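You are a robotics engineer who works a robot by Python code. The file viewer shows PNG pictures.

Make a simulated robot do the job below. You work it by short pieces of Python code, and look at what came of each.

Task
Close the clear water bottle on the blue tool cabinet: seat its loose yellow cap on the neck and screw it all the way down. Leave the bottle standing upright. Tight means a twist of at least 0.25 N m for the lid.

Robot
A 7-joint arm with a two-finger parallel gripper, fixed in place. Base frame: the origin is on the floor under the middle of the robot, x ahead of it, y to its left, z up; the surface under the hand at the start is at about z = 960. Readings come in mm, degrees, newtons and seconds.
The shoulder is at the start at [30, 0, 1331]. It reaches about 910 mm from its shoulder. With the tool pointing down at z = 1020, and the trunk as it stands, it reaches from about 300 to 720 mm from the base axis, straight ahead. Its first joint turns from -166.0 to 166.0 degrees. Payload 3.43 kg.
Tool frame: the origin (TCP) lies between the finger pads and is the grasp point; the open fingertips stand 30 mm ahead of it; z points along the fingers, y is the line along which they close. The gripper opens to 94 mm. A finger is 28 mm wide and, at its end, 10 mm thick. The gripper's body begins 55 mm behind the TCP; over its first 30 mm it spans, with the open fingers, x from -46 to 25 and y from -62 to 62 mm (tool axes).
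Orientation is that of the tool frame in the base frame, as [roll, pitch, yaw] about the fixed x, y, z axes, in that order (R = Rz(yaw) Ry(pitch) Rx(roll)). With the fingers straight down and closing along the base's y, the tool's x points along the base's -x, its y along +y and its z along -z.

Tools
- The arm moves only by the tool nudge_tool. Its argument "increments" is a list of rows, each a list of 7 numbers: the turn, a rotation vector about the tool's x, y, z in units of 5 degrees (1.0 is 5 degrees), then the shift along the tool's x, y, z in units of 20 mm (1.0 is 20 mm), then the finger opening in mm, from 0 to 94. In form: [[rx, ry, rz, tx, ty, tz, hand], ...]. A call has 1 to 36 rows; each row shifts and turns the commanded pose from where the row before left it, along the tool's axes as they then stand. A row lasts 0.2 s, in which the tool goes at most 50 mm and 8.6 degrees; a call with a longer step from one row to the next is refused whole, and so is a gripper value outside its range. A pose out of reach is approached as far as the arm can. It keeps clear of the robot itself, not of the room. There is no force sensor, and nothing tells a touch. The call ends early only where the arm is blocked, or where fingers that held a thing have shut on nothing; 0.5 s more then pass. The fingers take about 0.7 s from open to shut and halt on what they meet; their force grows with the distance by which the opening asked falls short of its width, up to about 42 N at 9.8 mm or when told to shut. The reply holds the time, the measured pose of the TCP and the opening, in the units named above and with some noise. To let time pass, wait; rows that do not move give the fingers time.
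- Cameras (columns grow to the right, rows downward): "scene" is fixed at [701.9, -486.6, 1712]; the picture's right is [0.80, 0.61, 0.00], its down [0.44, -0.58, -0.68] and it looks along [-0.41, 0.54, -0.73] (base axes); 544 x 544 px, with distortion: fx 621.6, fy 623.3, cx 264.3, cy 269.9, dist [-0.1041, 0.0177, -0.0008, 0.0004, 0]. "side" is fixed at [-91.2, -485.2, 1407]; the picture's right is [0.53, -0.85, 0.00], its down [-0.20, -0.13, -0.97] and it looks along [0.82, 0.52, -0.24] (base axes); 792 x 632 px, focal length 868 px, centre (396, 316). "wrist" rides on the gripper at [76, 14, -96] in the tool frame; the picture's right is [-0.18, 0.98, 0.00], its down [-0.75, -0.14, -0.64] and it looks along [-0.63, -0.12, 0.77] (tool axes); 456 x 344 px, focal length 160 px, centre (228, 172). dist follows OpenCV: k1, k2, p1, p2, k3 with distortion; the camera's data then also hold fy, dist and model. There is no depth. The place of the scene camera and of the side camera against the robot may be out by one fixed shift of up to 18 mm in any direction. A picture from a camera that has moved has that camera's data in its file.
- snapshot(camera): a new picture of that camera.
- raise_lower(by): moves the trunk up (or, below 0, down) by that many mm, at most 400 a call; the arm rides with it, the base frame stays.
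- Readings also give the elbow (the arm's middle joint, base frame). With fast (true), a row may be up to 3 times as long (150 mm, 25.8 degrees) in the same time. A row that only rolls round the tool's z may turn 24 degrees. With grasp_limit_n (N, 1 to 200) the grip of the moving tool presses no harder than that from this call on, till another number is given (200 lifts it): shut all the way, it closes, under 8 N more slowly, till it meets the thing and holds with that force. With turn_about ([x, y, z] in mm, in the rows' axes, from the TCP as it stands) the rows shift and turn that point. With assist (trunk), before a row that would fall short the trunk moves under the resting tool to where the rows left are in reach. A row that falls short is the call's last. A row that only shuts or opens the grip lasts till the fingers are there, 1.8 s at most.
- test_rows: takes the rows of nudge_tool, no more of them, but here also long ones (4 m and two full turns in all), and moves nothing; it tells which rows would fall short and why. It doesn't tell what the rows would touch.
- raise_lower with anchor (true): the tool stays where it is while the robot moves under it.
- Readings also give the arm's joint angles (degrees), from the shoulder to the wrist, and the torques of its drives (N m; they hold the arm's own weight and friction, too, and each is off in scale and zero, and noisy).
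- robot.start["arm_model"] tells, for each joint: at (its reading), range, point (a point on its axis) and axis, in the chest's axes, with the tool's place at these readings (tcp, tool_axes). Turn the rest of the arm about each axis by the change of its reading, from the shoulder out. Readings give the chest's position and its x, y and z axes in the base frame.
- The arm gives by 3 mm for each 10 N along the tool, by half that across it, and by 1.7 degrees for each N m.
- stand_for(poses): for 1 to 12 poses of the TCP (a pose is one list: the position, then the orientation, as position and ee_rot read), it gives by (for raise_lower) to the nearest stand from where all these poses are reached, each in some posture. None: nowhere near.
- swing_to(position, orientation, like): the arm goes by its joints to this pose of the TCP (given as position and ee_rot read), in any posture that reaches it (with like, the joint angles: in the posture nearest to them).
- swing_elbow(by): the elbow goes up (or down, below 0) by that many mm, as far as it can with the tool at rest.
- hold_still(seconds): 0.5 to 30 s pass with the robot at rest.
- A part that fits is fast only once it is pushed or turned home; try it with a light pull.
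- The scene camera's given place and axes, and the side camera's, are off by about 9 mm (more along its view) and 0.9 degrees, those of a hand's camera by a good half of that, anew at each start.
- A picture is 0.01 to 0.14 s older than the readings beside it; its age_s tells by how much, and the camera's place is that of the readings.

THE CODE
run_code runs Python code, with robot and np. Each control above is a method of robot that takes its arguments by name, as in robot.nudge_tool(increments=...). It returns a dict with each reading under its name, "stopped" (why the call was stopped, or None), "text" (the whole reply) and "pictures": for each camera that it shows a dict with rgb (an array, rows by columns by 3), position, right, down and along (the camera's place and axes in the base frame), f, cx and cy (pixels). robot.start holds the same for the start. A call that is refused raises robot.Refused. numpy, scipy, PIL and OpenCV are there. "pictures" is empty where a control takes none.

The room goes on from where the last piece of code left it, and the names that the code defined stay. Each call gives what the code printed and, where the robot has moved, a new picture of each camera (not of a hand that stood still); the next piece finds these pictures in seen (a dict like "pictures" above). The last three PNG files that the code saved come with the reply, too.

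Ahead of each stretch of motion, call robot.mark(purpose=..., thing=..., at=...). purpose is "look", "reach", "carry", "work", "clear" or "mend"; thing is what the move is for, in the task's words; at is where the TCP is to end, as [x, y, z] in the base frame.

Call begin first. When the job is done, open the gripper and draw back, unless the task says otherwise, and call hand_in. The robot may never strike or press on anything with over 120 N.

Request:
begin()

```text
The code runs in /workdir/runs/start0.
t: 0.0
position: [450.4, 41.1, 1393.9]
ee_rot: [-180.0, 0.0, -180.0]
opening: 93.8
joint angles: [-2.7, 9.1, 3.1, 101.7, -0.5, 69.2, 5.9]
joint torques: [0.56, -9.66, -1.07, -7.18, -0.21, -0.03, 0.02]
elbow: [122.8, 6.9, 1684.6]
trunk travel left (down, up): [-340.0, 250.0]
chest position: [-0.7, -0.4, 1331.0]
chest axes: [[1.0, 0.0004, -0.0002], [-0.0004, 1.0, 0.0], [0.0002, 0.0, 1.0]]
at 0 s; pictures: scene, wrist, side
```

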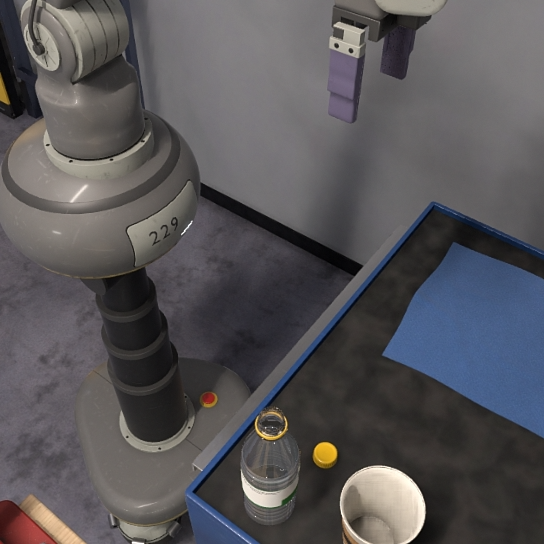

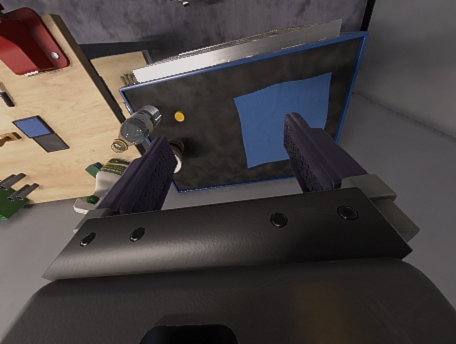

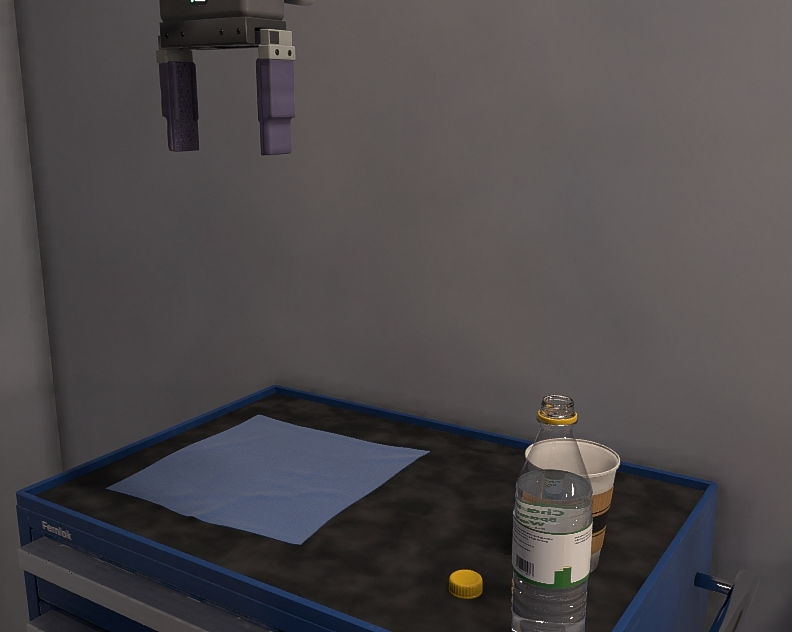

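```python
import cv2, json
from PIL import Image
S=robot.start
print(S.keys())
for k,v in S.items():
    if k not in('pictures',): print(k, v)
for c,p in S['pictures'].items():
    print(c,{k:(v if k!='rgb' else v.shape) for k,v in p.items()})
def crop(p,x0,y0,x1,y1,s,name):
    im=Image.fromarray(p['rgb'] if isinstance(p,dict) else p).crop((x0,y0,x1,y1)).resize((int((x1-x0)*s),int((y1-y0)*s)),Image.BICUBIC); im.save(name)
P0=S['pictures']
crop(P0['scene'],220,390,440,544,5,'a.png')
crop(P0['side'],430,380,650,632,4,'b.png')
crop(P0['wrist'],90,70,220,200,7,'c.png')
```

```text
dict_keys(['stopped', 'text', 't', 'position', 'ee_rot', 'opening', 'joint angles', 'joint torques', 'elbow', 'trunk travel left (down, up)', 'chest position', 'chest axes', 'pictures', 'arm_model'])
stopped None
text t: 0.0
position: [450.4, 41.1, 1393.9]
ee_rot: [-180.0, 0.0, -180.0]
opening: 93.8
joint angles: [-2.7, 9.1, 3.1, 101.7, -0.5, 69.2, 5.9]
joint torques: [0.56, -9.66, -1.07, -7.18, -0.21, -0.03, 0.02]
elbow: [122.8, 6.9, 1684.6]
trunk travel left (down, up): [-340.0, 250.0]
chest position: [-0.7, -0.4, 1331.0]
chest axes: [[1.0, 0.0004, -0.0002], [-0.0004, 1.0, 0.0], [0.0002, 0.0, 1.0]]
t 0.0
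position [450.4, 41.1, 1393.9]
ee_rot [-180.0, 0.0, -180.0]
opening 93.8
joint angles [-2.7, 9.1, 3.1, 101.7, -0.5, 69.2, 5.9]
joint torques [0.56, -9.66, -1.07, -7.18, -0.21, -0.03, 0.02]
elbow [122.8, 6.9, 1684.6]
trunk travel left (down, up) [-340.0, 250.0]
chest position [-0.7, -0.4, 1331.0]
chest axes [[1.0, 0.0004, -0.0002], [-0.0004, 1.0, 0.0], [0.0002, 0.0, 1.0]]
arm_model {'at': [-2.68, 9.09, 3.07, 101.74, -0.52, 69.19, 5.87], 'range': [[-164.0, 164.0], [-84.0, 118.0], [-147.0, 147.0], [2.0, 147.0], [-164.0, 164.0], [-115.0, 115.0], [-172.0, 172.0]], 'point': [[29.8, 0.0, -165.4], [29.8, 0.0, 0.2], [47.0, 0.8, 108.1], [124.0, 6.4, 353.8], [237.2, 17.8, 350.7], [449.7, 39.7, 269.5], [449.7, 39.7, 199.5]], 'axis': [[0.0002, 0.0, -1.0], [-0.0467, 0.9989, 0.0], [0.1575, 0.0074, 0.9875], [-0.0995, 0.995, 0.0084], [0.9299, 0.096, -0.3552], [-0.1027, 0.9947, -0.0001], [0.0001, 0.0, -1.0]], 'slides': [False, False, False, False, False, False, False], 'tcp': [449.7, 39.7, 64.5], 'tool_axes': [[-1.0, -0.0004, -0.0001], [-0.0004, 1.0, 0.0], [0.0001, 0.0, -1.0]]}
scene {'position': array([ 701.9, -486.6, 1712. ]), 'right': array([0.7958, 0.6055, 0.    ]), 'down': array([ 0.4446, -0.5843, -0.679 ]), 'along': array([-0.4111,  0.5403, -0.7342]), 'f': 621.6, 'cx': 264.3, 'cy': 269.9, 'fy': 623.3, 'dist': array([-0.1041,  0.0177, -0.0008,  0.0004,  0.    ]), 'model': 'radial', 'age_s': 0.02, 'rgb': (544, 544, 3)}
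wrist {'position': array([ 374.6,   52.7, 1489.8]), 'right': array([1.827e-01, 9.832e-01, 9.000e-04]), 'down': array([ 0.7527, -0.1405,  0.6432]), 'along': array([ 0.6325, -0.1169, -0.7657]), 'f': 159.8, 'cx': 228.0, 'cy': 172.0, 'age_s': 0.031, 'rgb': (344, 456, 3)}
side {'position': array([ -91.2, -485.2, 1407. ]), 'right': array([ 0.5322, -0.8466,  0.    ]), 'down': array([-0.1996, -0.1255, -0.9718]), 'along': array([ 0.8227,  0.5172, -0.2358]), 'f': 868.2, 'cx': 396.0, 'cy': 316.0, 'age_s': 0.023, 'rgb': (632, 792, 3)}
at 0 s; pictures: a.png, b.png, c.png
```

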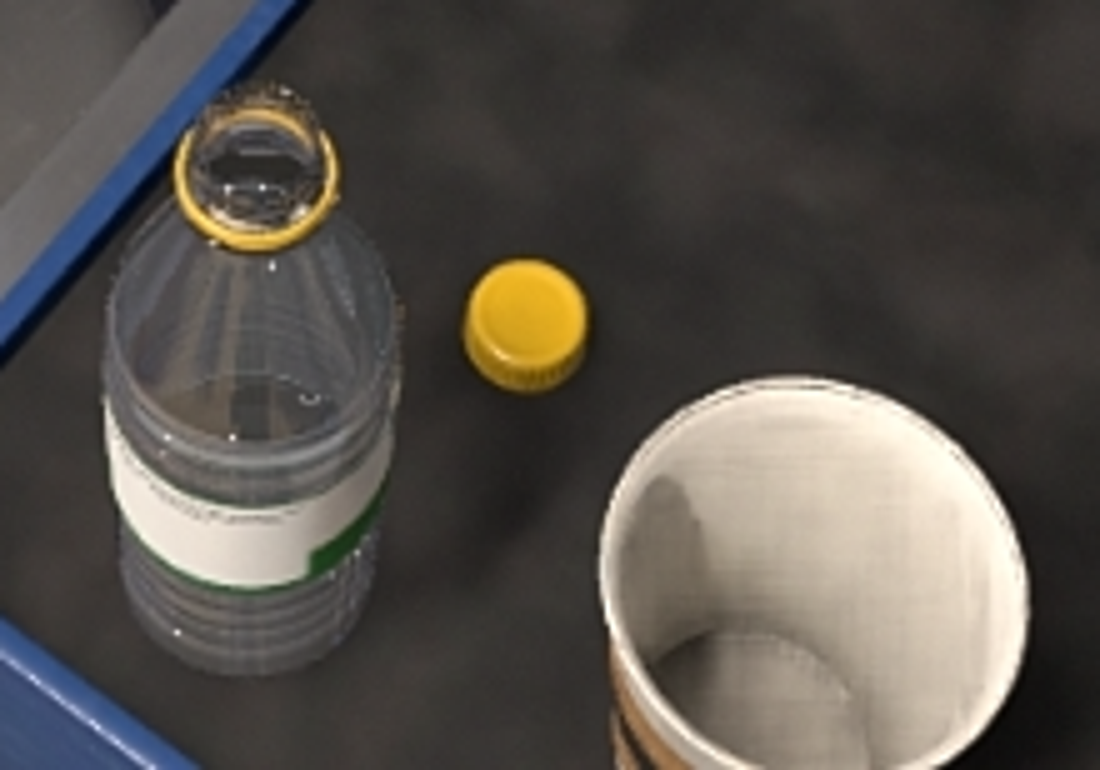

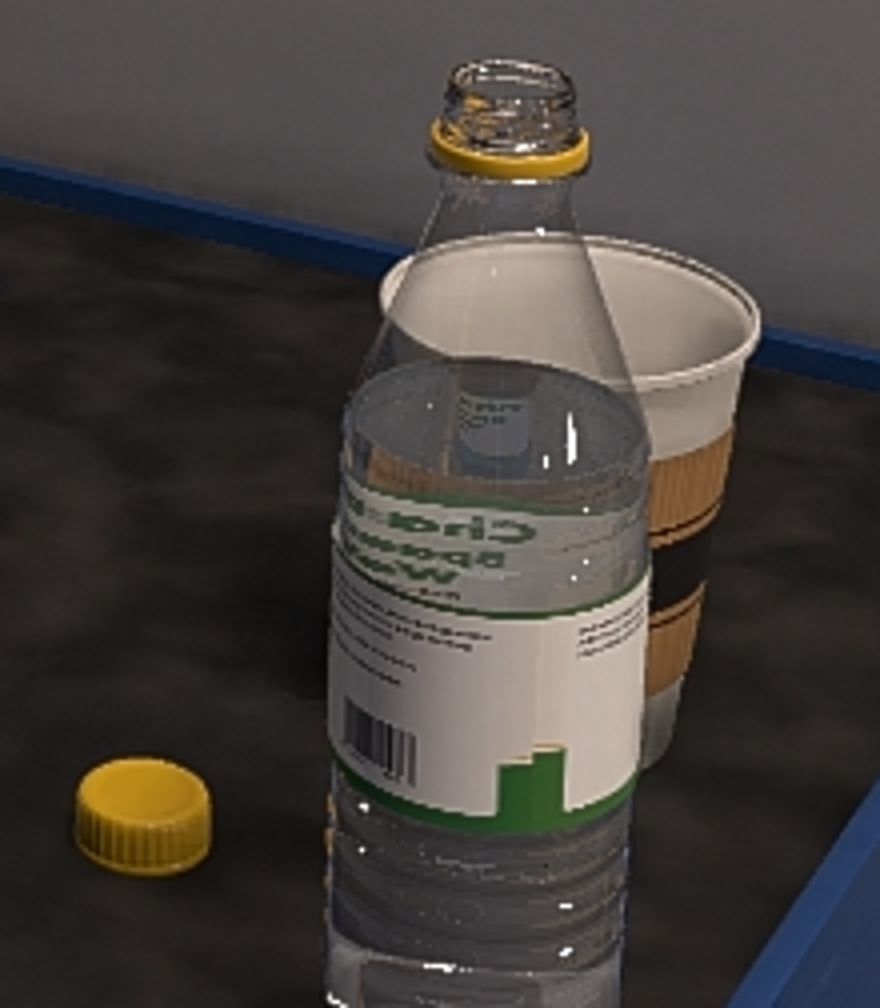

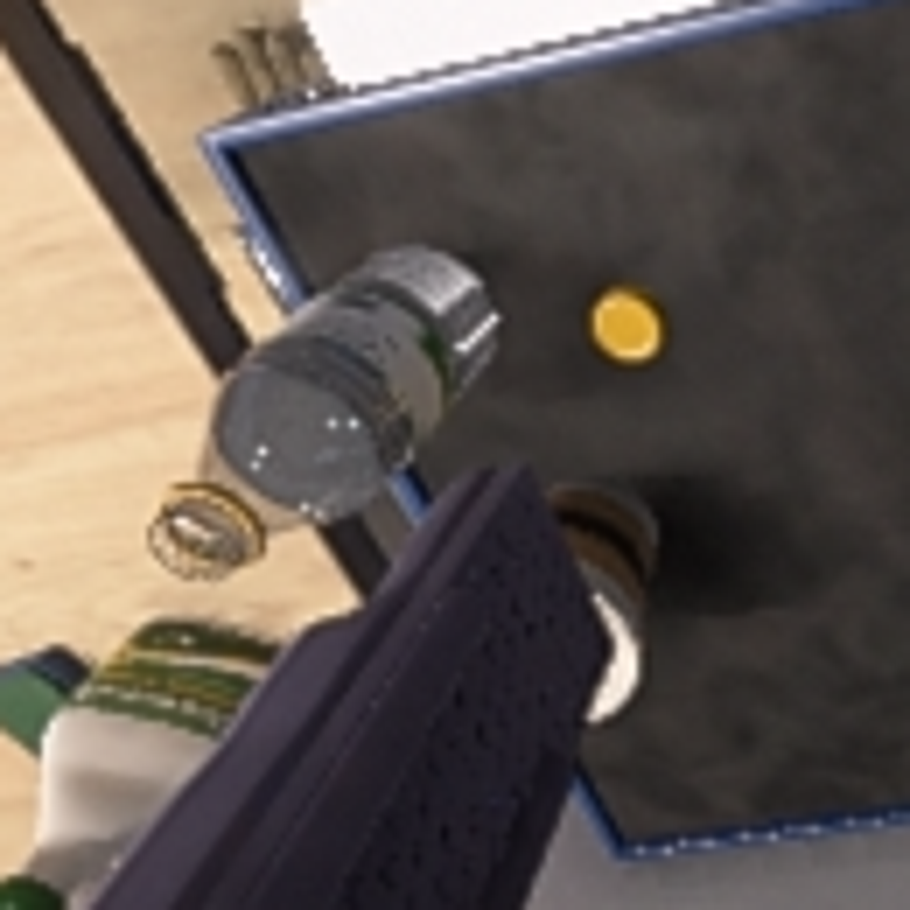

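```python
from scipy.spatial.transform import Rotation as Rot
from scipy.optimize import least_squares
def camR(p):
    R=np.array([p['right'],p['down'],p['along']],float); u,s,vt=np.linalg.svd(R); return u@vt
def proj(p,X):
    X=np.atleast_2d(X).astype(float); c=(X-p['position'])@camR(p).T
    x=c[:,0]/c[:,2]; y=c[:,1]/c[:,2]
    if 'dist' in p:
        k1,k2,p1,p2,k3=p['dist']; r2=x*x+y*y; k=1+k1*r2+k2*r2**2+k3*r2**3
        x,y=x*k+2*p1*x*y+p2*(r2+2*x*x), y*k+p1*(r2+2*y*y)+2*p2*x*y
    return np.stack([p['f']*x+p['cx'],p.get('fy',p['f'])*y+p['cy']],1)
def ray(p,uv):
    K=np.array([[p['f'],0,p['cx']],[0,p.get('fy',p['f']),p['cy']],[0,0,1]])
    n=cv2.undistortPoints(np.array([[uv]],float),K,np.array(p.get('dist',np.zeros(5)),float))[0,0]
    d=camR(p).T@np.array([n[0],n[1],1]); return d/np.linalg.norm(d)
def onz(p,uv,z):
    d=ray(p,uv); return p['position']+d*(z-p['position'][2])/d[2]
def tri(obs):
    A=np.zeros((3,3));b=np.zeros(3)
    for p,uv in obs:
        d=ray(p,uv);M=np.eye(3)-np.outer(d,d);A+=M;b+=M@p['position']
    X=np.linalg.solve(A,b); return X,[np.round(proj(p,X)[0]-uv,1) for p,uv in obs]
np.set_printoptions(precision=2,suppress=True)
sc,si,wr=P0['scene'],P0['side'],P0['wrist']
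cap=[(sc,(220+528/5,390+311/5)),(si,(430+144/4,380+790/4)),(wr,(90+627/7,70+328/7))]
ring=[(sc,(220+258/5,390+176/5)),(si,(430+510/4,380+143/4)),(wr,(90+208/7,70+524/7))]
for n,o in (('cap',cap),('ring',ring)):
    print(n,tri(o),tri(o[:2]))
print(tri([(sc,(220+812/5,390+585/5)),(si,(430+571/4,380+310/4))]))
for p,uv in cap: print(onz(p,uv,974))
crop(sc,300,0,460,140,6,'a.png');crop(si,140,0,320,170,5,'b.png');crop(wr,0,0,456,344,2.5,'c.png')
```

```text
cap (array([ 546.38, -148.46,  977.95]), [array([ 2.1, -0.4]), array([-11.1,   7. ]), array([-2.4,  2.8])]) (array([ 547.31, -157.52,  988.69]), [array([-0.6,  1.4]), array([-1.7, -1.1])])
ring (array([ 524.76, -242.32, 1161.07]), [array([-0.2, -0.3]), array([-7.8,  7.8]), array([-1.9,  3.3])]) (array([ 527.71, -246.56, 1168.1 ]), [array([-0.4,  0.9]), array([-1. , -0.6])])
(array([ 648.92, -216.54, 1082.84]), [array([-0.6,  1.4]), array([-1.4, -0.8])])
[ 543.69 -148.81  974.  ]
[ 568.77 -148.34  974.  ]
[ 540.31 -138.57  974.  ]
at 0 s; pictures: a.png, b.png, c.png
```

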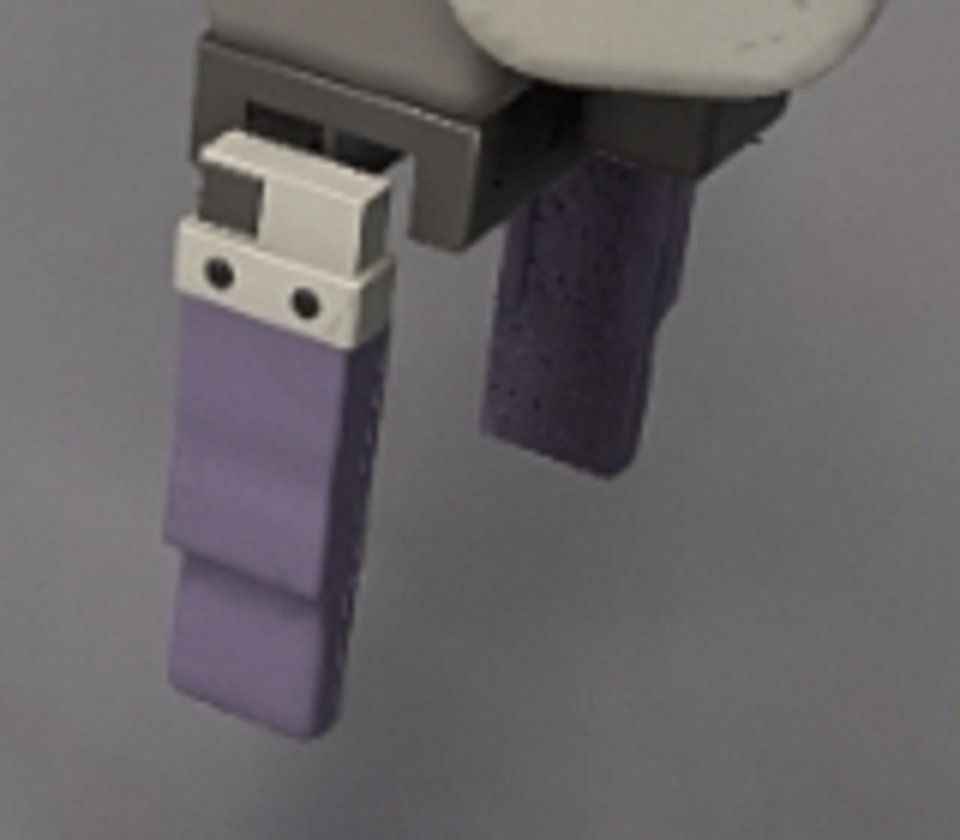

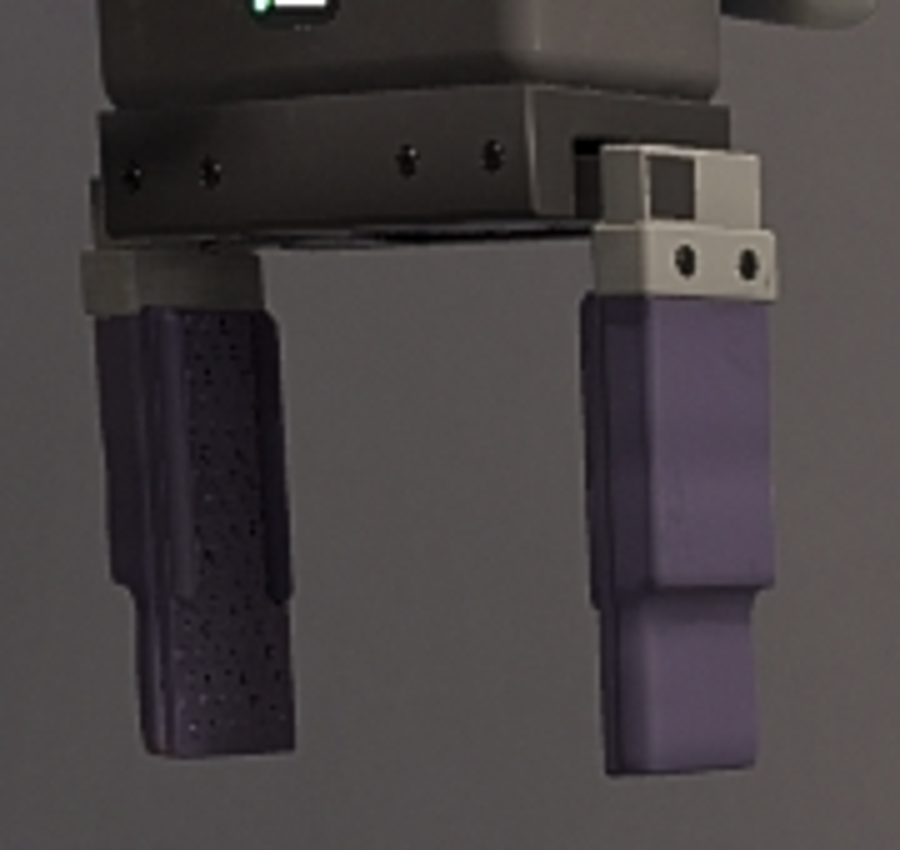

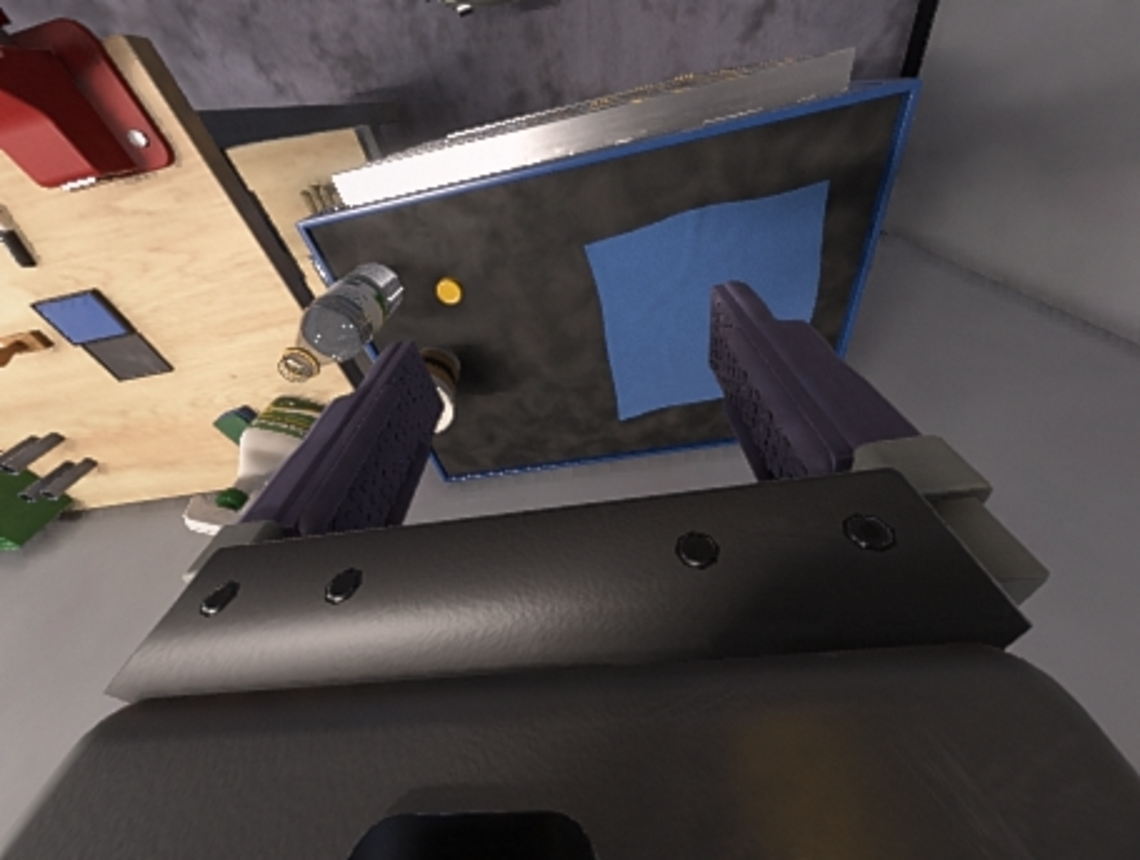

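```python
def Rm(r): return Rot.from_euler('xyz',r['ee_rot'],degrees=True).as_matrix()
def t2b(r,x): return np.array(r['position'])+np.atleast_2d(x)@Rm(r).T
def b2t(r,X): return (np.atleast_2d(X)-np.array(r['position']))@Rm(r)
pts={'R tip out +x':(14,-57,30),'R tip out -x':(-14,-57,30),'R tip in +x':(14,-47,30),'R tip in -x':(-14,-47,30),'L in +x':(14,47,30),'L in -x':(-14,47,30),'L out +x':(14,57,30),'L out -x':(-14,57,30)}
for n,x in pts.items():
    X=t2b(S,x); print(n,(proj(sc,X)[0]-[300,0])*6,(proj(si,X)[0]-[140,0])*5,proj(wr,X)[0]*2.5)
A=lambda u,v:(sc,(300+u/6,v/6)); B=lambda u,v:(si,(140+u/5,v/5))
for n,o in {'screw1':[A(218,272),B(685,261)],'screw2':[A(306,302),B(749,265)],'body top +x':[A(203,35),B(528,86)],'body top -x':[A(480,125),B(729,106)],'tip':[A(170,685),B(640,775)],'tip2':[A(315,742),B(757,766)]}.items():
    X,e=tri(o);print(n,b2t(S,X),e)
```

```text
R tip out +x [226.76 679.54] [543.74 806.97] [413.37 360.89]
R tip out -x [370.7  738.05] [658.74 797.88] [443.25 420.71]
R tip in +x [258.58 653.48] [496.14 804.88] [439.68 356.38]
R tip in -x [401.72 711.  ] [611.84 795.92] [466.87 417.13]
L in +x [530.49 431.33] [ 81.22 786.62] [709.86 310.06]
L in -x [666.16 480.78] [202.08 778.78] [706.96 380.79]
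L out +x [556.78 409.91] [ 40.27 784.82] [741.29 304.67]
L out -x [691.67 458.61] [161.53 777.09] [734.6  376.61]
screw1 [[  7.26 -82.58 -53.92]] [array([0.1, 2.1]), array([-1.2, -2.2])]
screw2 [[ -7.93 -82.7  -54.07]] [array([0.1, 2.1]), array([-1.2, -2.1])]
body top +x [[ 22.67 -65.92 -79.35]] [array([0.2, 2.8]), array([-1.4, -3. ])]
body top -x [[-24.08 -66.49 -79.72]] [array([0.1, 2.5]), array([-1.2, -2.4])]
tip [[ 13.78 -75.72  23.18]] [array([-0.1,  1.6]), array([-1.2, -1.7])]
tip2 [[-14.13 -76.25  22.76]] [array([-0.1,  2. ]), array([-1.4, -2. ])]
at 0 s; pictures: none, as the robot has not moved
```

```python
CMD={'p':np.array(S['position'],float),'R':Rm(S)}
def Rdown(az):  # tool x azimuth in deg, fingers down
    a=np.radians(az); x=np.array([np.cos(a),np.sin(a),0]); z=np.array([0,0,-1.]); return np.stack([x,np.cross(z,x),z],1)
def mkrows(poses,start=None):
    st=start or CMD; p,R=st['p'].copy(),st['R'].copy(); rows=[]
    for q,Q,h in poses:
        rv=Rot.from_matrix(R.T@Q).as_rotvec(degrees=True)/5; t=R.T@(np.array(q)-p)/20
        rows.append([*map(float,rv),*map(float,t),float(h)]); p,R=np.array(q,float),Q
    return rows,p,R
LOG=[]
def go(poses,**kw):
    rows,p,R=mkrows(poses); r=robot.nudge_tool(increments=rows,**kw); CMD['p'],CMD['R']=p,R
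    LOG.append((p.copy(),R.copy(),r)); print('cmd',p,'|',r['text']); return r
def ease(n):
    s=np.arange(1,n+1)/n; return s*s*(3-2*s)
VIEWS=[(S,P0)]
robot.mark(purpose='reach',thing='yellow cap',at=[543,-142,993])
p0=CMD['p'].copy(); p1=np.array([525,-105,1235.])
r=go([(p0+(p1-p0)*s,Rdown(180),94-34*s) for s in ease(9)])
print(r['pictures'].keys())
```

```text
cmd [ 525. -105. 1235.] | t: 2.3
position: [526.1, -106.5, 1237.1]
ee_rot: [179.7, -0.2, -179.8]
opening: 61.7
joint angles: [11.2, 31.2, -1.4, 97.4, 1.3, 51.5, -13.4]
joint torques: [0.08, -14.42, -1.69, -6.4, -0.22, -0.1, 0.02]
elbow: [246.0, -47.7, 1622.0]
joints allow a turn about the tool's z of: [230.0, -210.0]
trunk travel left (down, up): [-340.0, 250.0]
chest position: [-0.6, -0.4, 1331.0]
chest axes: [[1.0, 0.0, -0.0003], [0.0, 1.0, 0.0], [0.0003, 0.0, 1.0]]
dict_keys([])
at 2 s; pictures: scene, wrist, side
```

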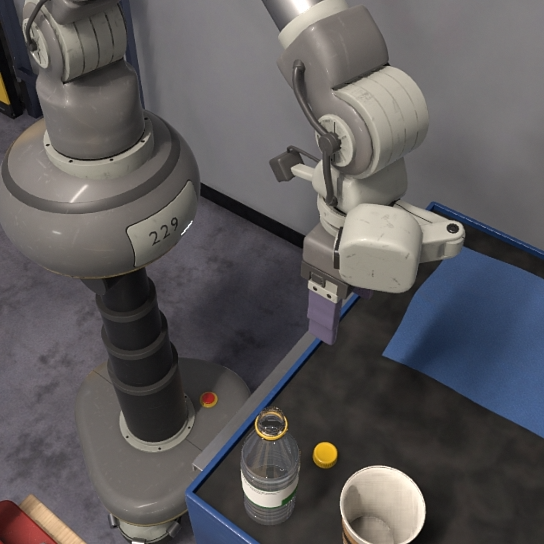

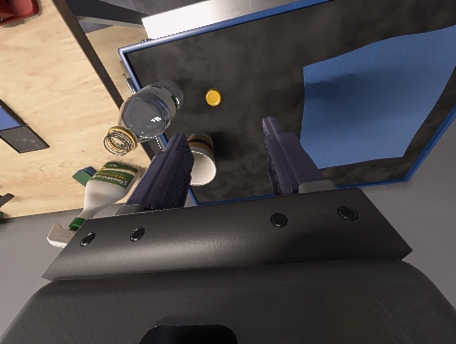

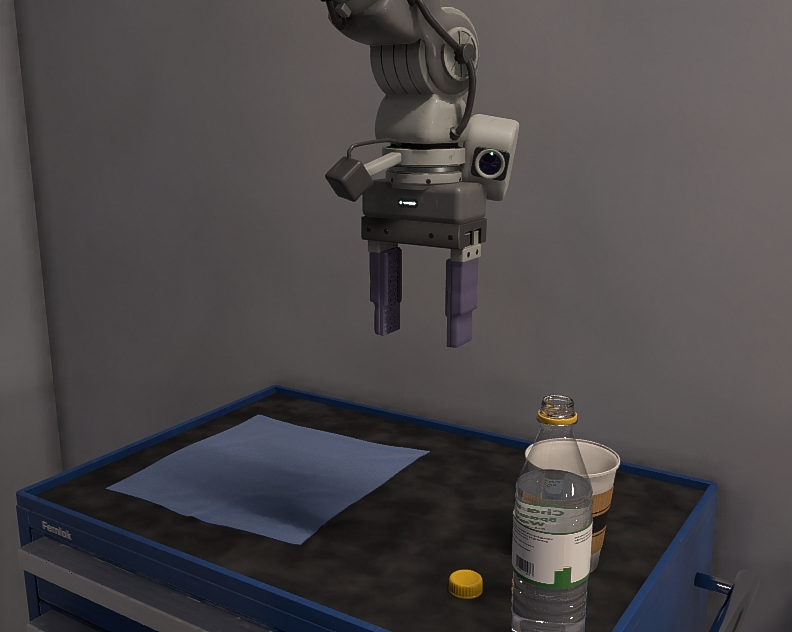

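```python
def snap(n=1):
    out={};rs=[]
    for c in ('scene','side','wrist'):
        acc=[]
        for i in range(n):
            r=robot.snapshot(camera=c); acc.append(r['pictures'][c]); rs.append(r)
        p=dict(acc[-1]); p['rgb']=np.mean([a['rgb'].astype(float) for a in acc],0).round().astype(np.uint8)
        for k in ('position','right','down','along'): p[k]=np.mean([a[k] for a in acc],0)
        out[c]=p
    return rs,out
rs,P1=snap(3)
print(rs[0]['text']); print(rs[-1]['text']); print(rs[-1].keys())
print({k:v for k,v in P1['wrist'].items() if k!='rgb'})
crop(P1['scene'],255,130,475,360,4.5,'a.png');crop(P1['side'],310,90,530,360,4,'b.png');crop(P1['wrist'],0,0,456,240,3,'c.png')
```

```text
taken
taken
dict_keys(['stopped', 'text', 'taken', 'pictures'])
{'position': array([ 448.3,  -92.8, 1333.1]), 'right': array([0.18, 0.98, 0.  ]), 'down': array([ 0.75, -0.14,  0.64]), 'along': array([ 0.63, -0.11, -0.77]), 'f': 159.8, 'cx': 228.0, 'cy': 172.0, 'age_s': 0.025}
at 2 s; pictures: a.png, b.png, c.png
```

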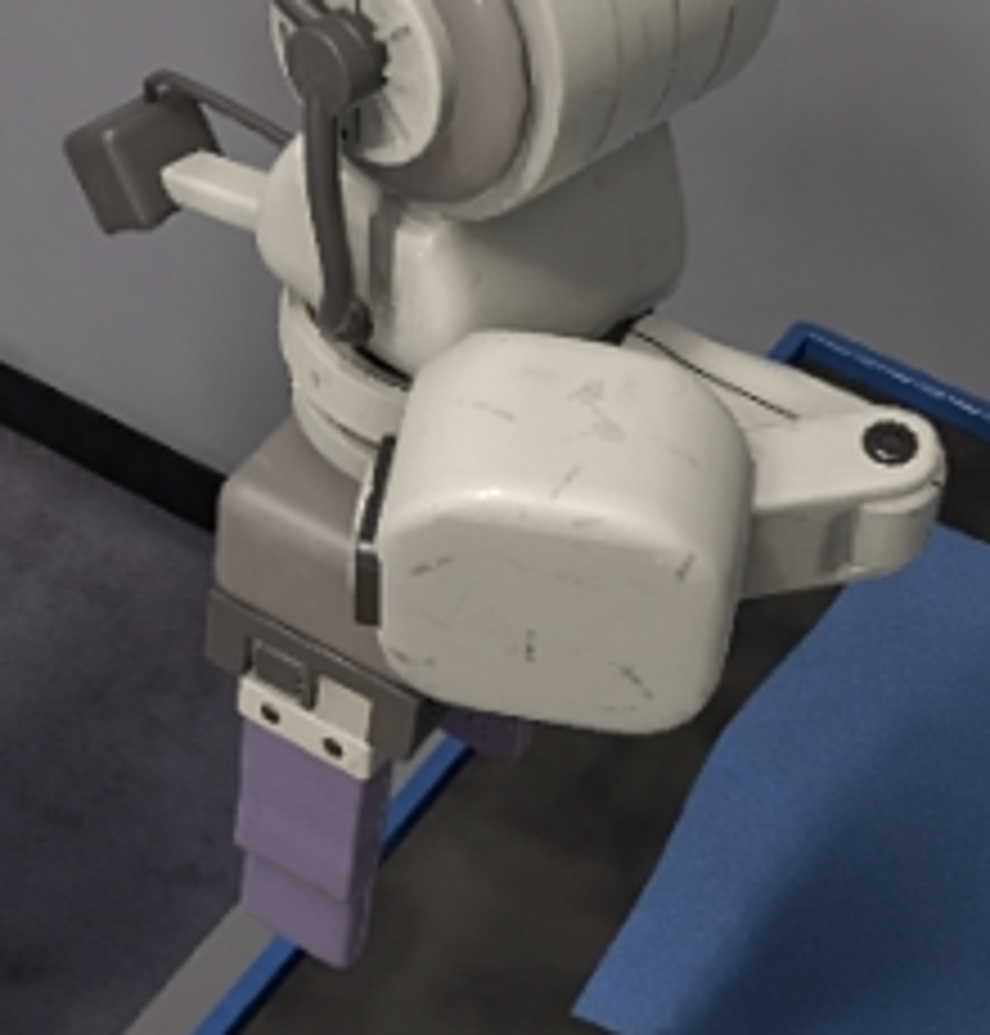

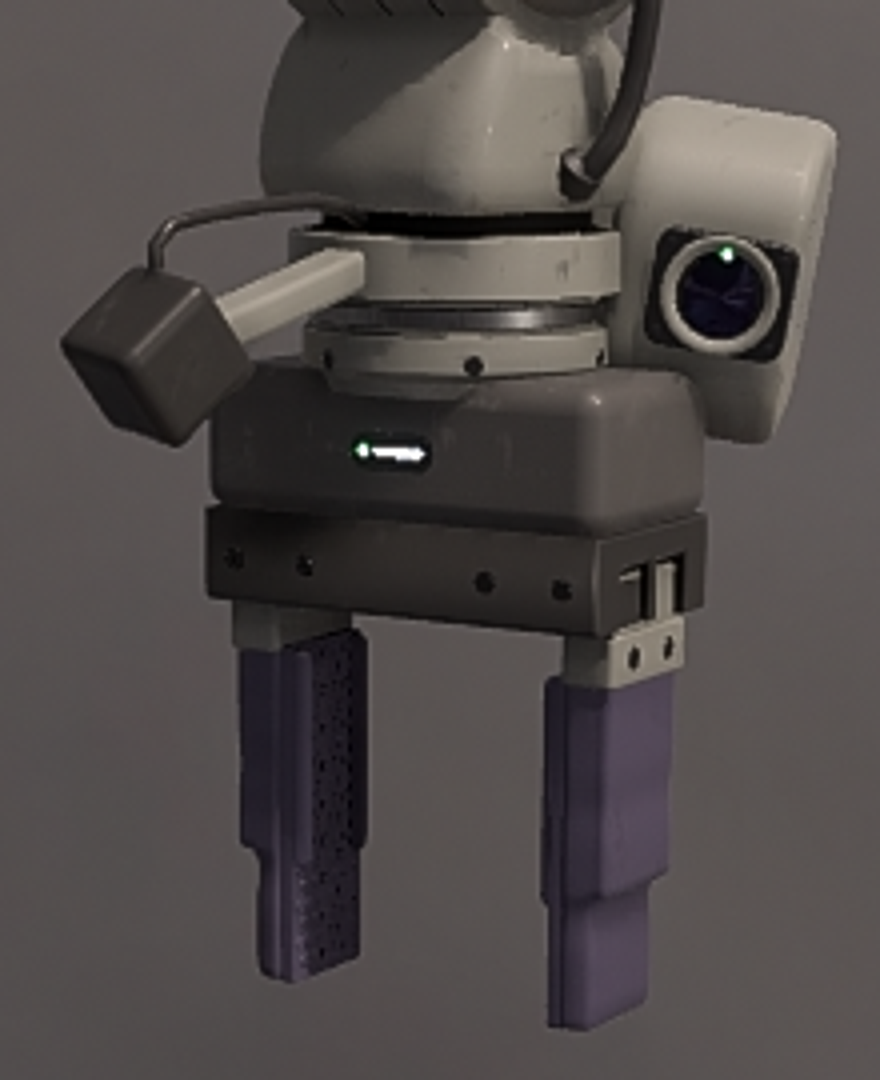

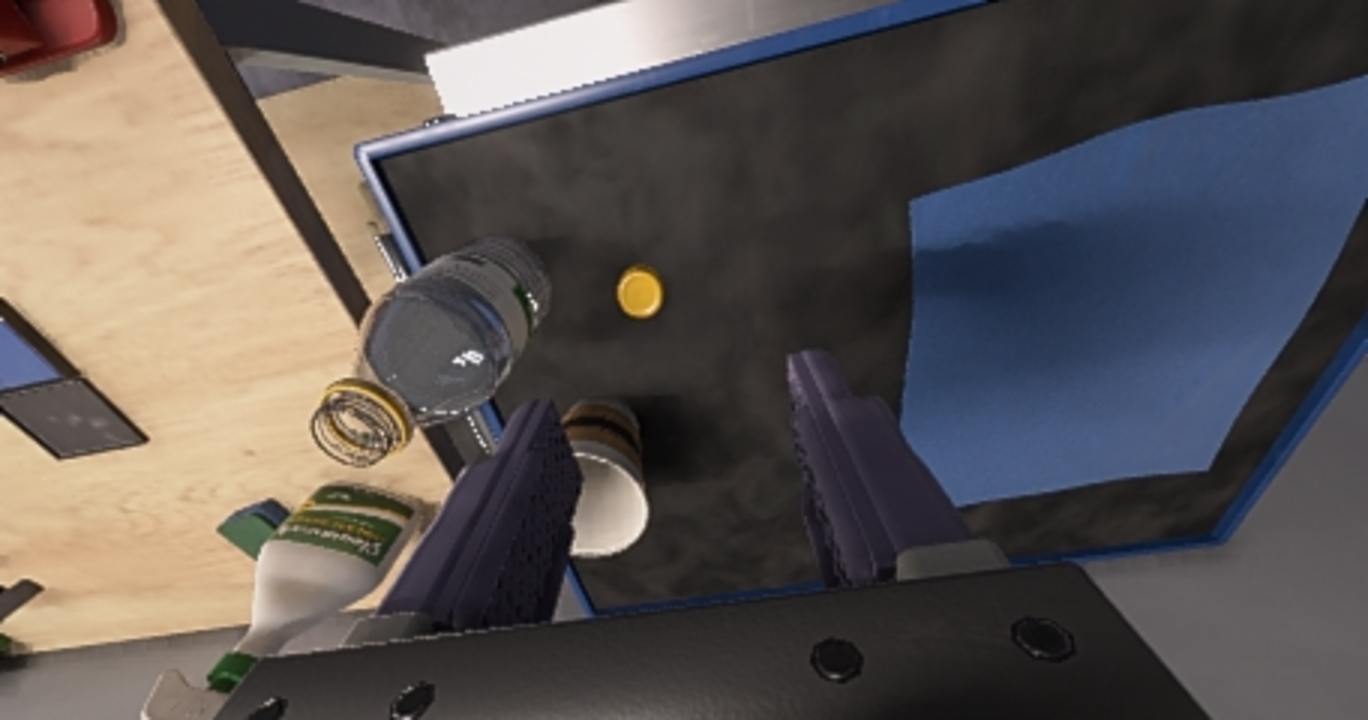

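```python
from PIL import ImageDraw
def montage(items,name,h=10,s=12,cols=5,gain=1.5):
    W=2*h*s; n=len(items); im=Image.new('RGB',(cols*W,((n+cols-1)//cols)*W))
    for i,(lab,p,(u,v)) in enumerate(items):
        M=np.array([[s,0,-(u-0.5)*s+W/2-0.5],[0,s,-(v-0.5)*s+W/2-0.5]])
        t=cv2.warpAffine(p['rgb'],M,(W,W),flags=cv2.INTER_CUBIC)
        t=Image.fromarray((255*(t/255.)**(1/gain)).astype(np.uint8)); d=ImageDraw.Draw(t)
        c=W/2
        for a,b in((-24,-6),(6,24)):
            d.line([c+a,c,c+b,c],fill='red');d.line([c,c+a,c,c+b],fill='red')
        d.point([c,c],fill='red'); d.text((3,3),f'{lab} {u:.1f},{v:.1f}',fill='lime'); d.rectangle([0,0,W-1,W-1],outline='white')
        im.paste(t,((i%cols)*W,(i//cols)*W))
    im.save(name)
PV=[P0,P1]
O=[('cabFR',1,'scene',(186.5,491.5)),('cabFR',0,'wrist',(118.7,89.8)),('cabFR',1,'wrist',(118.3,49)),
('cabFL',0,'scene',(433,201)),('cabFL',1,'side',(16,492)),('cabFL',0,'wrist',(368,32)),
('cabBR',1,'side',(717,483)),('cabBR',0,'wrist',(178,193)),('cabBL',1,'side',(275,385)),('cabBL',1,'wrist',(409,181)),
('clFR',1,'scene',(382.5,355)),('clFR',1,'side',(301,544.5)),('clFR',0,'wrist',(234,98.5)),('clFR',1,'wrist',(303.3,66.7)),
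('clFL',0,'scene',(455,242)),('clFL',1,'side',(106,488)),('clFL',0,'wrist',(331.5,72.5)),
('clBR',1,'side',(430.5,451.5)),('clBR',0,'wrist',(248,168)),('clBL',1,'side',(259,415)),('clBL',1,'wrist',(403,157))]
montage([(f'{n} {c}{i}',PV[i][c],uv) for n,i,c,uv in O],'a.png')
```

```text
at 2 s; pictures: a.png
```

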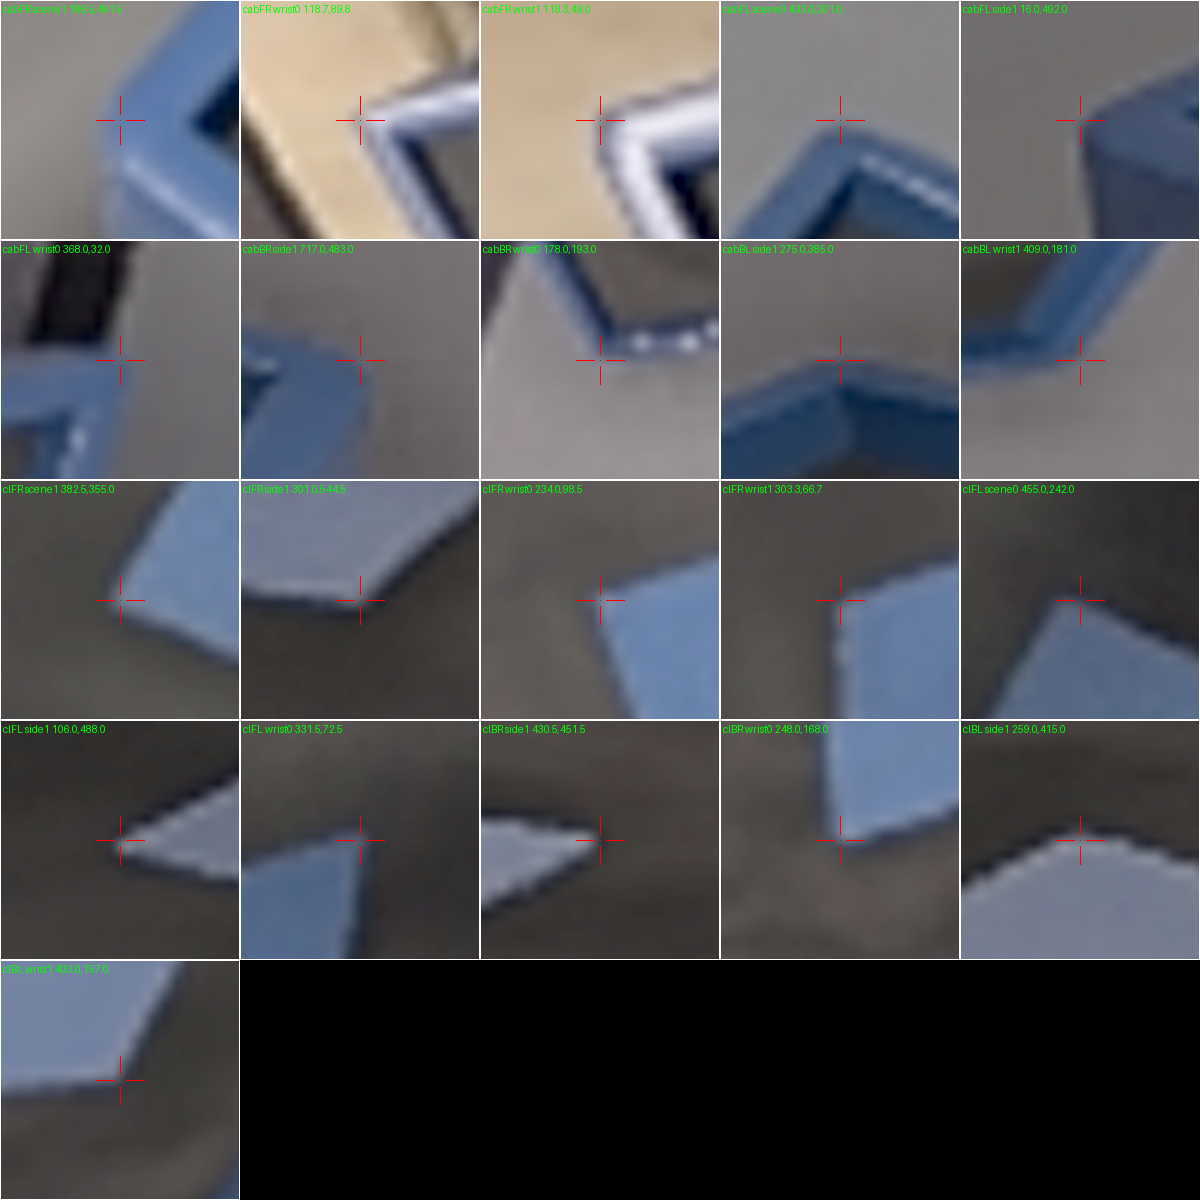

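```python
RCT=camR(P0['wrist'])@Rm(S)   # rows: cam axes in tool frame
PCT=np.array([76,14,-96.])
def toolpose(P):
    R=camR(P['wrist']).T@RCT; return P['wrist']['position']-R@PCT,R
for P in PV:
    p,R=toolpose(P); print(p,Rot.from_matrix(R).as_euler('xyz',degrees=True))
O=[('cabFR',1,'scene',(185.3,492.5),1.2),('cabFR',0,'wrist',(118.5,89.4),.7),('cabFR',1,'wrist',(118.0,48.8),.7),
('cabFL',0,'scene',(432.5,201.2),1),('cabFL',1,'side',(16,492),1),('cabFL',0,'wrist',(368.5,31.5),.8),
('cabBR',1,'side',(717.7,483),1),('cabBR',0,'wrist',(178,193.2),.7),('cabBL',1,'side',(275,384.8),1),('cabBL',1,'wrist',(408.7,181.4),.7),
('clFR',1,'scene',(381.7,355.4),.5),('clFR',1,'side',(301.3,544.7),.5),('clFR',0,'wrist',(233.6,98.2),.4),('clFR',1,'wrist',(302.9,66.9),.4),
('clFL',0,'scene',(453.5,241.4),.5),('clFL',1,'side',(105.3,488.6),.5),('clFL',0,'wrist',(331.9,72.0),.4),
('clBR',1,'side',(431,451.3),.5),('clBR',0,'wrist',(247.5,168.3),.4),('clBL',1,'side',(259.3,414.4),.5),('clBL',1,'wrist',(402.8,157),.4),
('cap',0,'scene',cap[0][1],.4),('cap',0,'side',cap[1][1],.4),('cap',0,'wrist',cap[2][1],.3),('cap',1,'wrist',(639.5/3,294/3),.3),
('ring',0,'scene',ring[0][1],.6),('ring',0,'side',ring[1][1],.6),('ring',0,'wrist',ring[2][1],.5),('ring',1,'wrist',(364/3,418/3),.6)]
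A0=lambda u,v:(0,'scene',(300+u/6,v/6)); B0=lambda u,v:(0,'side',(140+u/5,v/5)); W0=lambda u,v:(0,'wrist',(u/2.5,v/2.5))
A1=lambda u,v:(1,'scene',(255+u/4.5,130+v/4.5)); B1=lambda u,v:(1,'side',(310+u/4,90+v/4)); W1=lambda u,v:(1,'wrist',(u/3,v/3))
T=[('fs+-',*A0(218,272),.4),('fs--',*A0(306,302),.4),('fs+-',*B0(685,261),.4),('fs--',*B0(749,265),.4),
('fs+-',*A1(269,713),.4),('fs--',*A1(332,746),.4),('fs+-',*B1(633,658),.4),('fs--',*B1(669,648),.4),
('bt+-',*A0(203,35),.7),('bt--',*A0(480,125),.7),('bt+-',*B0(528,86),.7),('bt--',*B0(729,106),.7),('bt++',*B0(100,112),.7),
('bt+-',*A1(211,589),.7),('bt+-',*B1(602,541),.7),('bt--',*B1(708,514),.7),('bt++',*B1(206,507),.7),
('so++',*B0(132,176),.5),('si++',*B0(209,172),.5),('si+-',*B0(407,160),.5),('so+-',*B0(492,156),.5),
('so++',*B1(234,558),.5),('si++',*B1(304,565),.5),('si+-',*B1(484,582),.5),('so+-',*B1(561,590),.5),
('so++',*W0(869,532),.5),('si++',*W0(697,550),.5),('si+-',*W0(343,586),.5),('so+-',*W0(220,598),.5),
('ti-+',*B0(295,749),.8),('ti++',*B0(178,757),1.2),('ti+-',*B0(605,774),.8),('ti-+',*B1(360,957),.8),('ti++',*B1(291,982),1.2),('ti+-',*B1(548,1026),.8),
('ti++',*A0(481,432),.8),('ti++',*W0(711,287),1),('ti-+',*W0(709,363),1),('ti+-',*W0(413,340),1),('ti--',*W0(442,405),1),
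('ti++',*W1(787,355),1),('ti+-',*W1(551,398),1),('ti--',*W1(583,482),1)]
OPEN=[94,61]
def tpt(n,g,o):
    sx=1 if n[2]=='+' else -1; sy=1 if n[3]=='+' else -1; k=n[:2]
    if k=='fs': return np.array([sx*g[0],sy*(o/2+g[1]),g[2]])
    if k=='bt': return np.array([sx*g[3],sy*g[4],g[5]])
    if k=='so': return np.array([sx*g[6],sy*g[7],g[9]])
    if k=='si': return np.array([sx*g[6],sy*g[8],g[9]])
    if k=='ti': return np.array([sx*g[10],sy*o/2,30])
G0=np.array([7.5,15,-50,24,48,-75,24.5,40,23,-65,13.5])
def adj(p,d):
    q=dict(p); R=camR(p); q['position']=p['position']+R.T@d[:3]
    R2=Rot.from_rotvec(d[3:6],degrees=True).as_matrix()@R; q['right'],q['down'],q['along']=R2; return q
def solveBA(verbose=True):
    global CAL,WP,G,TP,OP
    names=sorted({o[0] for o in O}); nv=len(PV)
    X0=[tri([(PV[i][c],uv) for n,i,c,uv,s in O if n==m])[0] for m in names]
    x0=np.r_[np.zeros(18),G0,np.zeros(7*nv),np.ravel(X0)]
    tp0=[toolpose(P) for P in PV]
    def unpack(x):
        cal={'scene':x[:6],'side':x[6:12],'wrist':x[12:18]}; g=x[18:29]; e=x[29:29+7*nv].reshape(nv,7); W=dict(zip(names,x[29+7*nv:].reshape(-1,3)))
        tp=[(tp0[i][0]+e[i,:3],Rot.from_rotvec(e[i,3:6],degrees=True).as_matrix()@tp0[i][1]) for i in range(nv)]
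        return cal,g,e,W,tp
    def f(x):
        cal,g,e,W,tp=unpack(x); C={}
        a=adj(sc,cal['scene']);b=adj(si,cal['side'])
        for i in range(nv):
            C[i,'scene']=a;C[i,'side']=b
            w=dict(wr); w['position']=tp[i][0]+tp[i][1]@PCT; w['right'],w['down'],w['along']=RCT@tp[i][1].T; C[i,'wrist']=adj(w,cal['wrist'])
        r=[(proj(C[i,c],W[n])[0]-uv)/s for n,i,c,uv,s in O]
        r+=[(proj(C[i,c],tp[i][0]+tp[i][1]@tpt(n,g,OPEN[i]+e[i,6]))[0]-uv)/s for n,i,c,uv,s in T]
        r+=[cal['scene']/[12,12,14,.7,.7,.7],cal['side']/[12,12,14,.7,.7,.7],cal['wrist']/[3,3,4,.4,.4,.4],(g-G0)/np.r_[[5]*10,.7],(e/[.4,.4,.4,.06,.06,.06,.7]).ravel()]
        return np.concatenate(r)
    s=least_squares(f,x0,loss='soft_l1',f_scale=2); CAL,G,e,WP,TP=unpack(s.x); OP=np.array(OPEN)+e[:,6]
    sd=np.sqrt(np.diag(np.linalg.inv(s.jac.T@s.jac)))
    if verbose:
        print(CAL,G,e,sep='\n'); 
        for k,n in enumerate(names): print(n,WP[n],sd[29+7*nv+3*k:][:3])
        for o,rr in zip(O+T,s.fun[:2*len(O+T)].reshape(-1,2)):
            if abs(rr).max()>1.8: print(o[:3],rr*o[4])
        print('rms',np.sqrt(np.mean(s.fun**2)))
solveBA()
```

```text
[ 450.6   38.7 1393.8] [-180.    0. -180.]
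[ 524.12 -106.29 1236.89] [ 179.78   -0.12 -179.89]
{'scene': array([ 5.12, -5.58, 12.53,  0.22, -0.43, -0.27]), 'side': array([-8.38,  0.45,  3.12,  0.39,  0.6 , -0.17]), 'wrist': array([ 3.11,  3.79, 13.18,  0.13,  0.44, -0.04])}
[  7.54  15.68 -47.57  23.18  46.71 -73.25  23.81  38.99  21.42 -63.14
  13.38]
[[-0.13 -0.05 -0.11 -0.02  0.04 -0.01  0.58]
 [ 0.14  0.02  0.12  0.03 -0.03  0.    1.17]]
cabBL [887.01 380.35 974.89] [10.76 10.68  6.97]
cabBR [ 892.84 -285.69  970.67] [5.   1.96 3.02]
cabFL [438.56 382.05 973.69] [1.86 2.88 2.49]
cabFR [ 438.91 -285.1   970.72] [1.32 1.45 2.51]
cap [ 547.86 -139.37  975.57] [1.05 0.8  1.22]
clBL [793.48 329.98 965.24] [5.24 5.84 4.41]
clBR [809.8   52.22 964.3 ] [2.94 1.95 2.46]
clFL [511.48 319.51 964.61] [1.61 2.15 2.09]
clFR [528.3   39.99 965.62] [1.19 1.04 1.51]
ring [ 526.66 -230.7  1159.12] [0.77 0.76 0.77]
rms 0.5134768560089814
at 2 s; pictures: none, as the robot has not moved
```

```python
def cam(P,c): return adj(P[c],CAL[c])
SC,SI=cam(P1,'scene'),cam(P1,'side')
print('cup',tri([(SC,(220+812/5,390+585/5)),(SI,(430+571/4,380+310/4)),(cam(P1,'wrist'),(598/3,503/3))]))
X,e=tri([(SC,A1(366,520)[2]),(SI,B1(720,295)[2])]); print('lens',(X-TP[1][0])@TP[1][1],e)
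def circ(c,r,n=72):
    a=np.linspace(0,2*np.pi,n+1); return np.array(c)+r*np.stack([np.cos(a),np.sin(a),0*a],1)
def over(p,box,s,curves,name=None,gain=1.3):
    x0,y0,x1,y1=box
    im=Image.fromarray((255*(p['rgb']/255.)**(1/gain)).astype(np.uint8)).crop(box).resize((int((x1-x0)*s),int((y1-y0)*s)),Image.BICUBIC); d=ImageDraw.Draw(im)
    for X,col in curves:
        uv=(proj(p,X)-[x0,y0])*s; d.line([tuple(q) for q in uv],fill=col)
    if name: im.save(name)
    return im
def boxc(lo,hi,pose):
    out=[]
    for z in (lo[2],hi[2]): out.append([(lo[0],lo[1],z),(hi[0],lo[1],z),(hi[0],hi[1],z),(lo[0],hi[1],z),(lo[0],lo[1],z)])
    for x in (lo[0],hi[0]):
        for y in (lo[1],hi[1]): out.append([(x,y,lo[2]),(x,y,hi[2])])
    return [(pose[0]+np.array(o)@pose[1].T,'red') for o in out]
for z in (-90,-130,-160):
    print(z,[np.round((onz(SC,A1(*uv)[2],TP[1][0][2]-z)-TP[1][0])@TP[1][1]) for uv in [(385,660),(680,725),(750,480),(890,440),(940,470),(480,335),(400,520),(700,540)]])
bx,by=WP['ring'][:2]; cx_,cy_=WP['cap'][:2]
cup=tri([(SC,(220+812/5,390+585/5)),(SI,(430+571/4,380+310/4))])[0]
cur=[(circ([bx,by,z],r_),'red') for z,r_ in((962,30),(1030,32),(1075,32),(1100,31),(1159,15),(1174,12.5))]+[(circ([cx_,cy_,z],15.5),'red') for z in(962,975.5)]+[(circ(cup,45),'cyan')]
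over(SC,(220,390,440,544),5,cur,'a.png');over(SI,(430,380,650,632),4,cur,'b.png');over(cam(P1,'wrist'),(90,60,240,200),7,cur,'c.png')
```

```text
cup (array([ 651.79, -194.75, 1066.66]), [array([ 3.7, -1.1]), array([-3.6,  2.9]), array([-2.7,  0.8])])
lens [ -12.18  -53.72 -119.09] [array([-0.1,  0.7]), array([-0.5, -0.5])]
-90 [array([-21., -56., -90.]), array([-72., -37., -90.]), array([-53.,  27., -90.]), array([-70.,  54., -90.]), array([-82.,  53., -90.]), array([ 11.,  32., -90.]), array([ -4., -23., -90.]), array([-53.,   7., -90.])]
-130 [array([ -37.,  -88., -130.]), array([ -82.,  -72., -130.]), array([ -66.,  -14., -130.]), array([ -81.,   10., -130.]), array([ -92.,    9., -130.]), array([  -8.,  -10., -130.]), array([ -22.,  -59., -130.]), array([ -65.,  -33., -130.])]
-160 [array([ -49., -113., -161.]), array([ -90.,  -98., -161.]), array([ -75.,  -45., -160.]), array([ -89.,  -23., -160.]), array([ -99.,  -25., -160.]), array([ -23.,  -41., -160.]), array([ -35.,  -87., -160.]), array([ -75.,  -62., -160.])]
at 2 s; pictures: a.png, b.png, c.png
```

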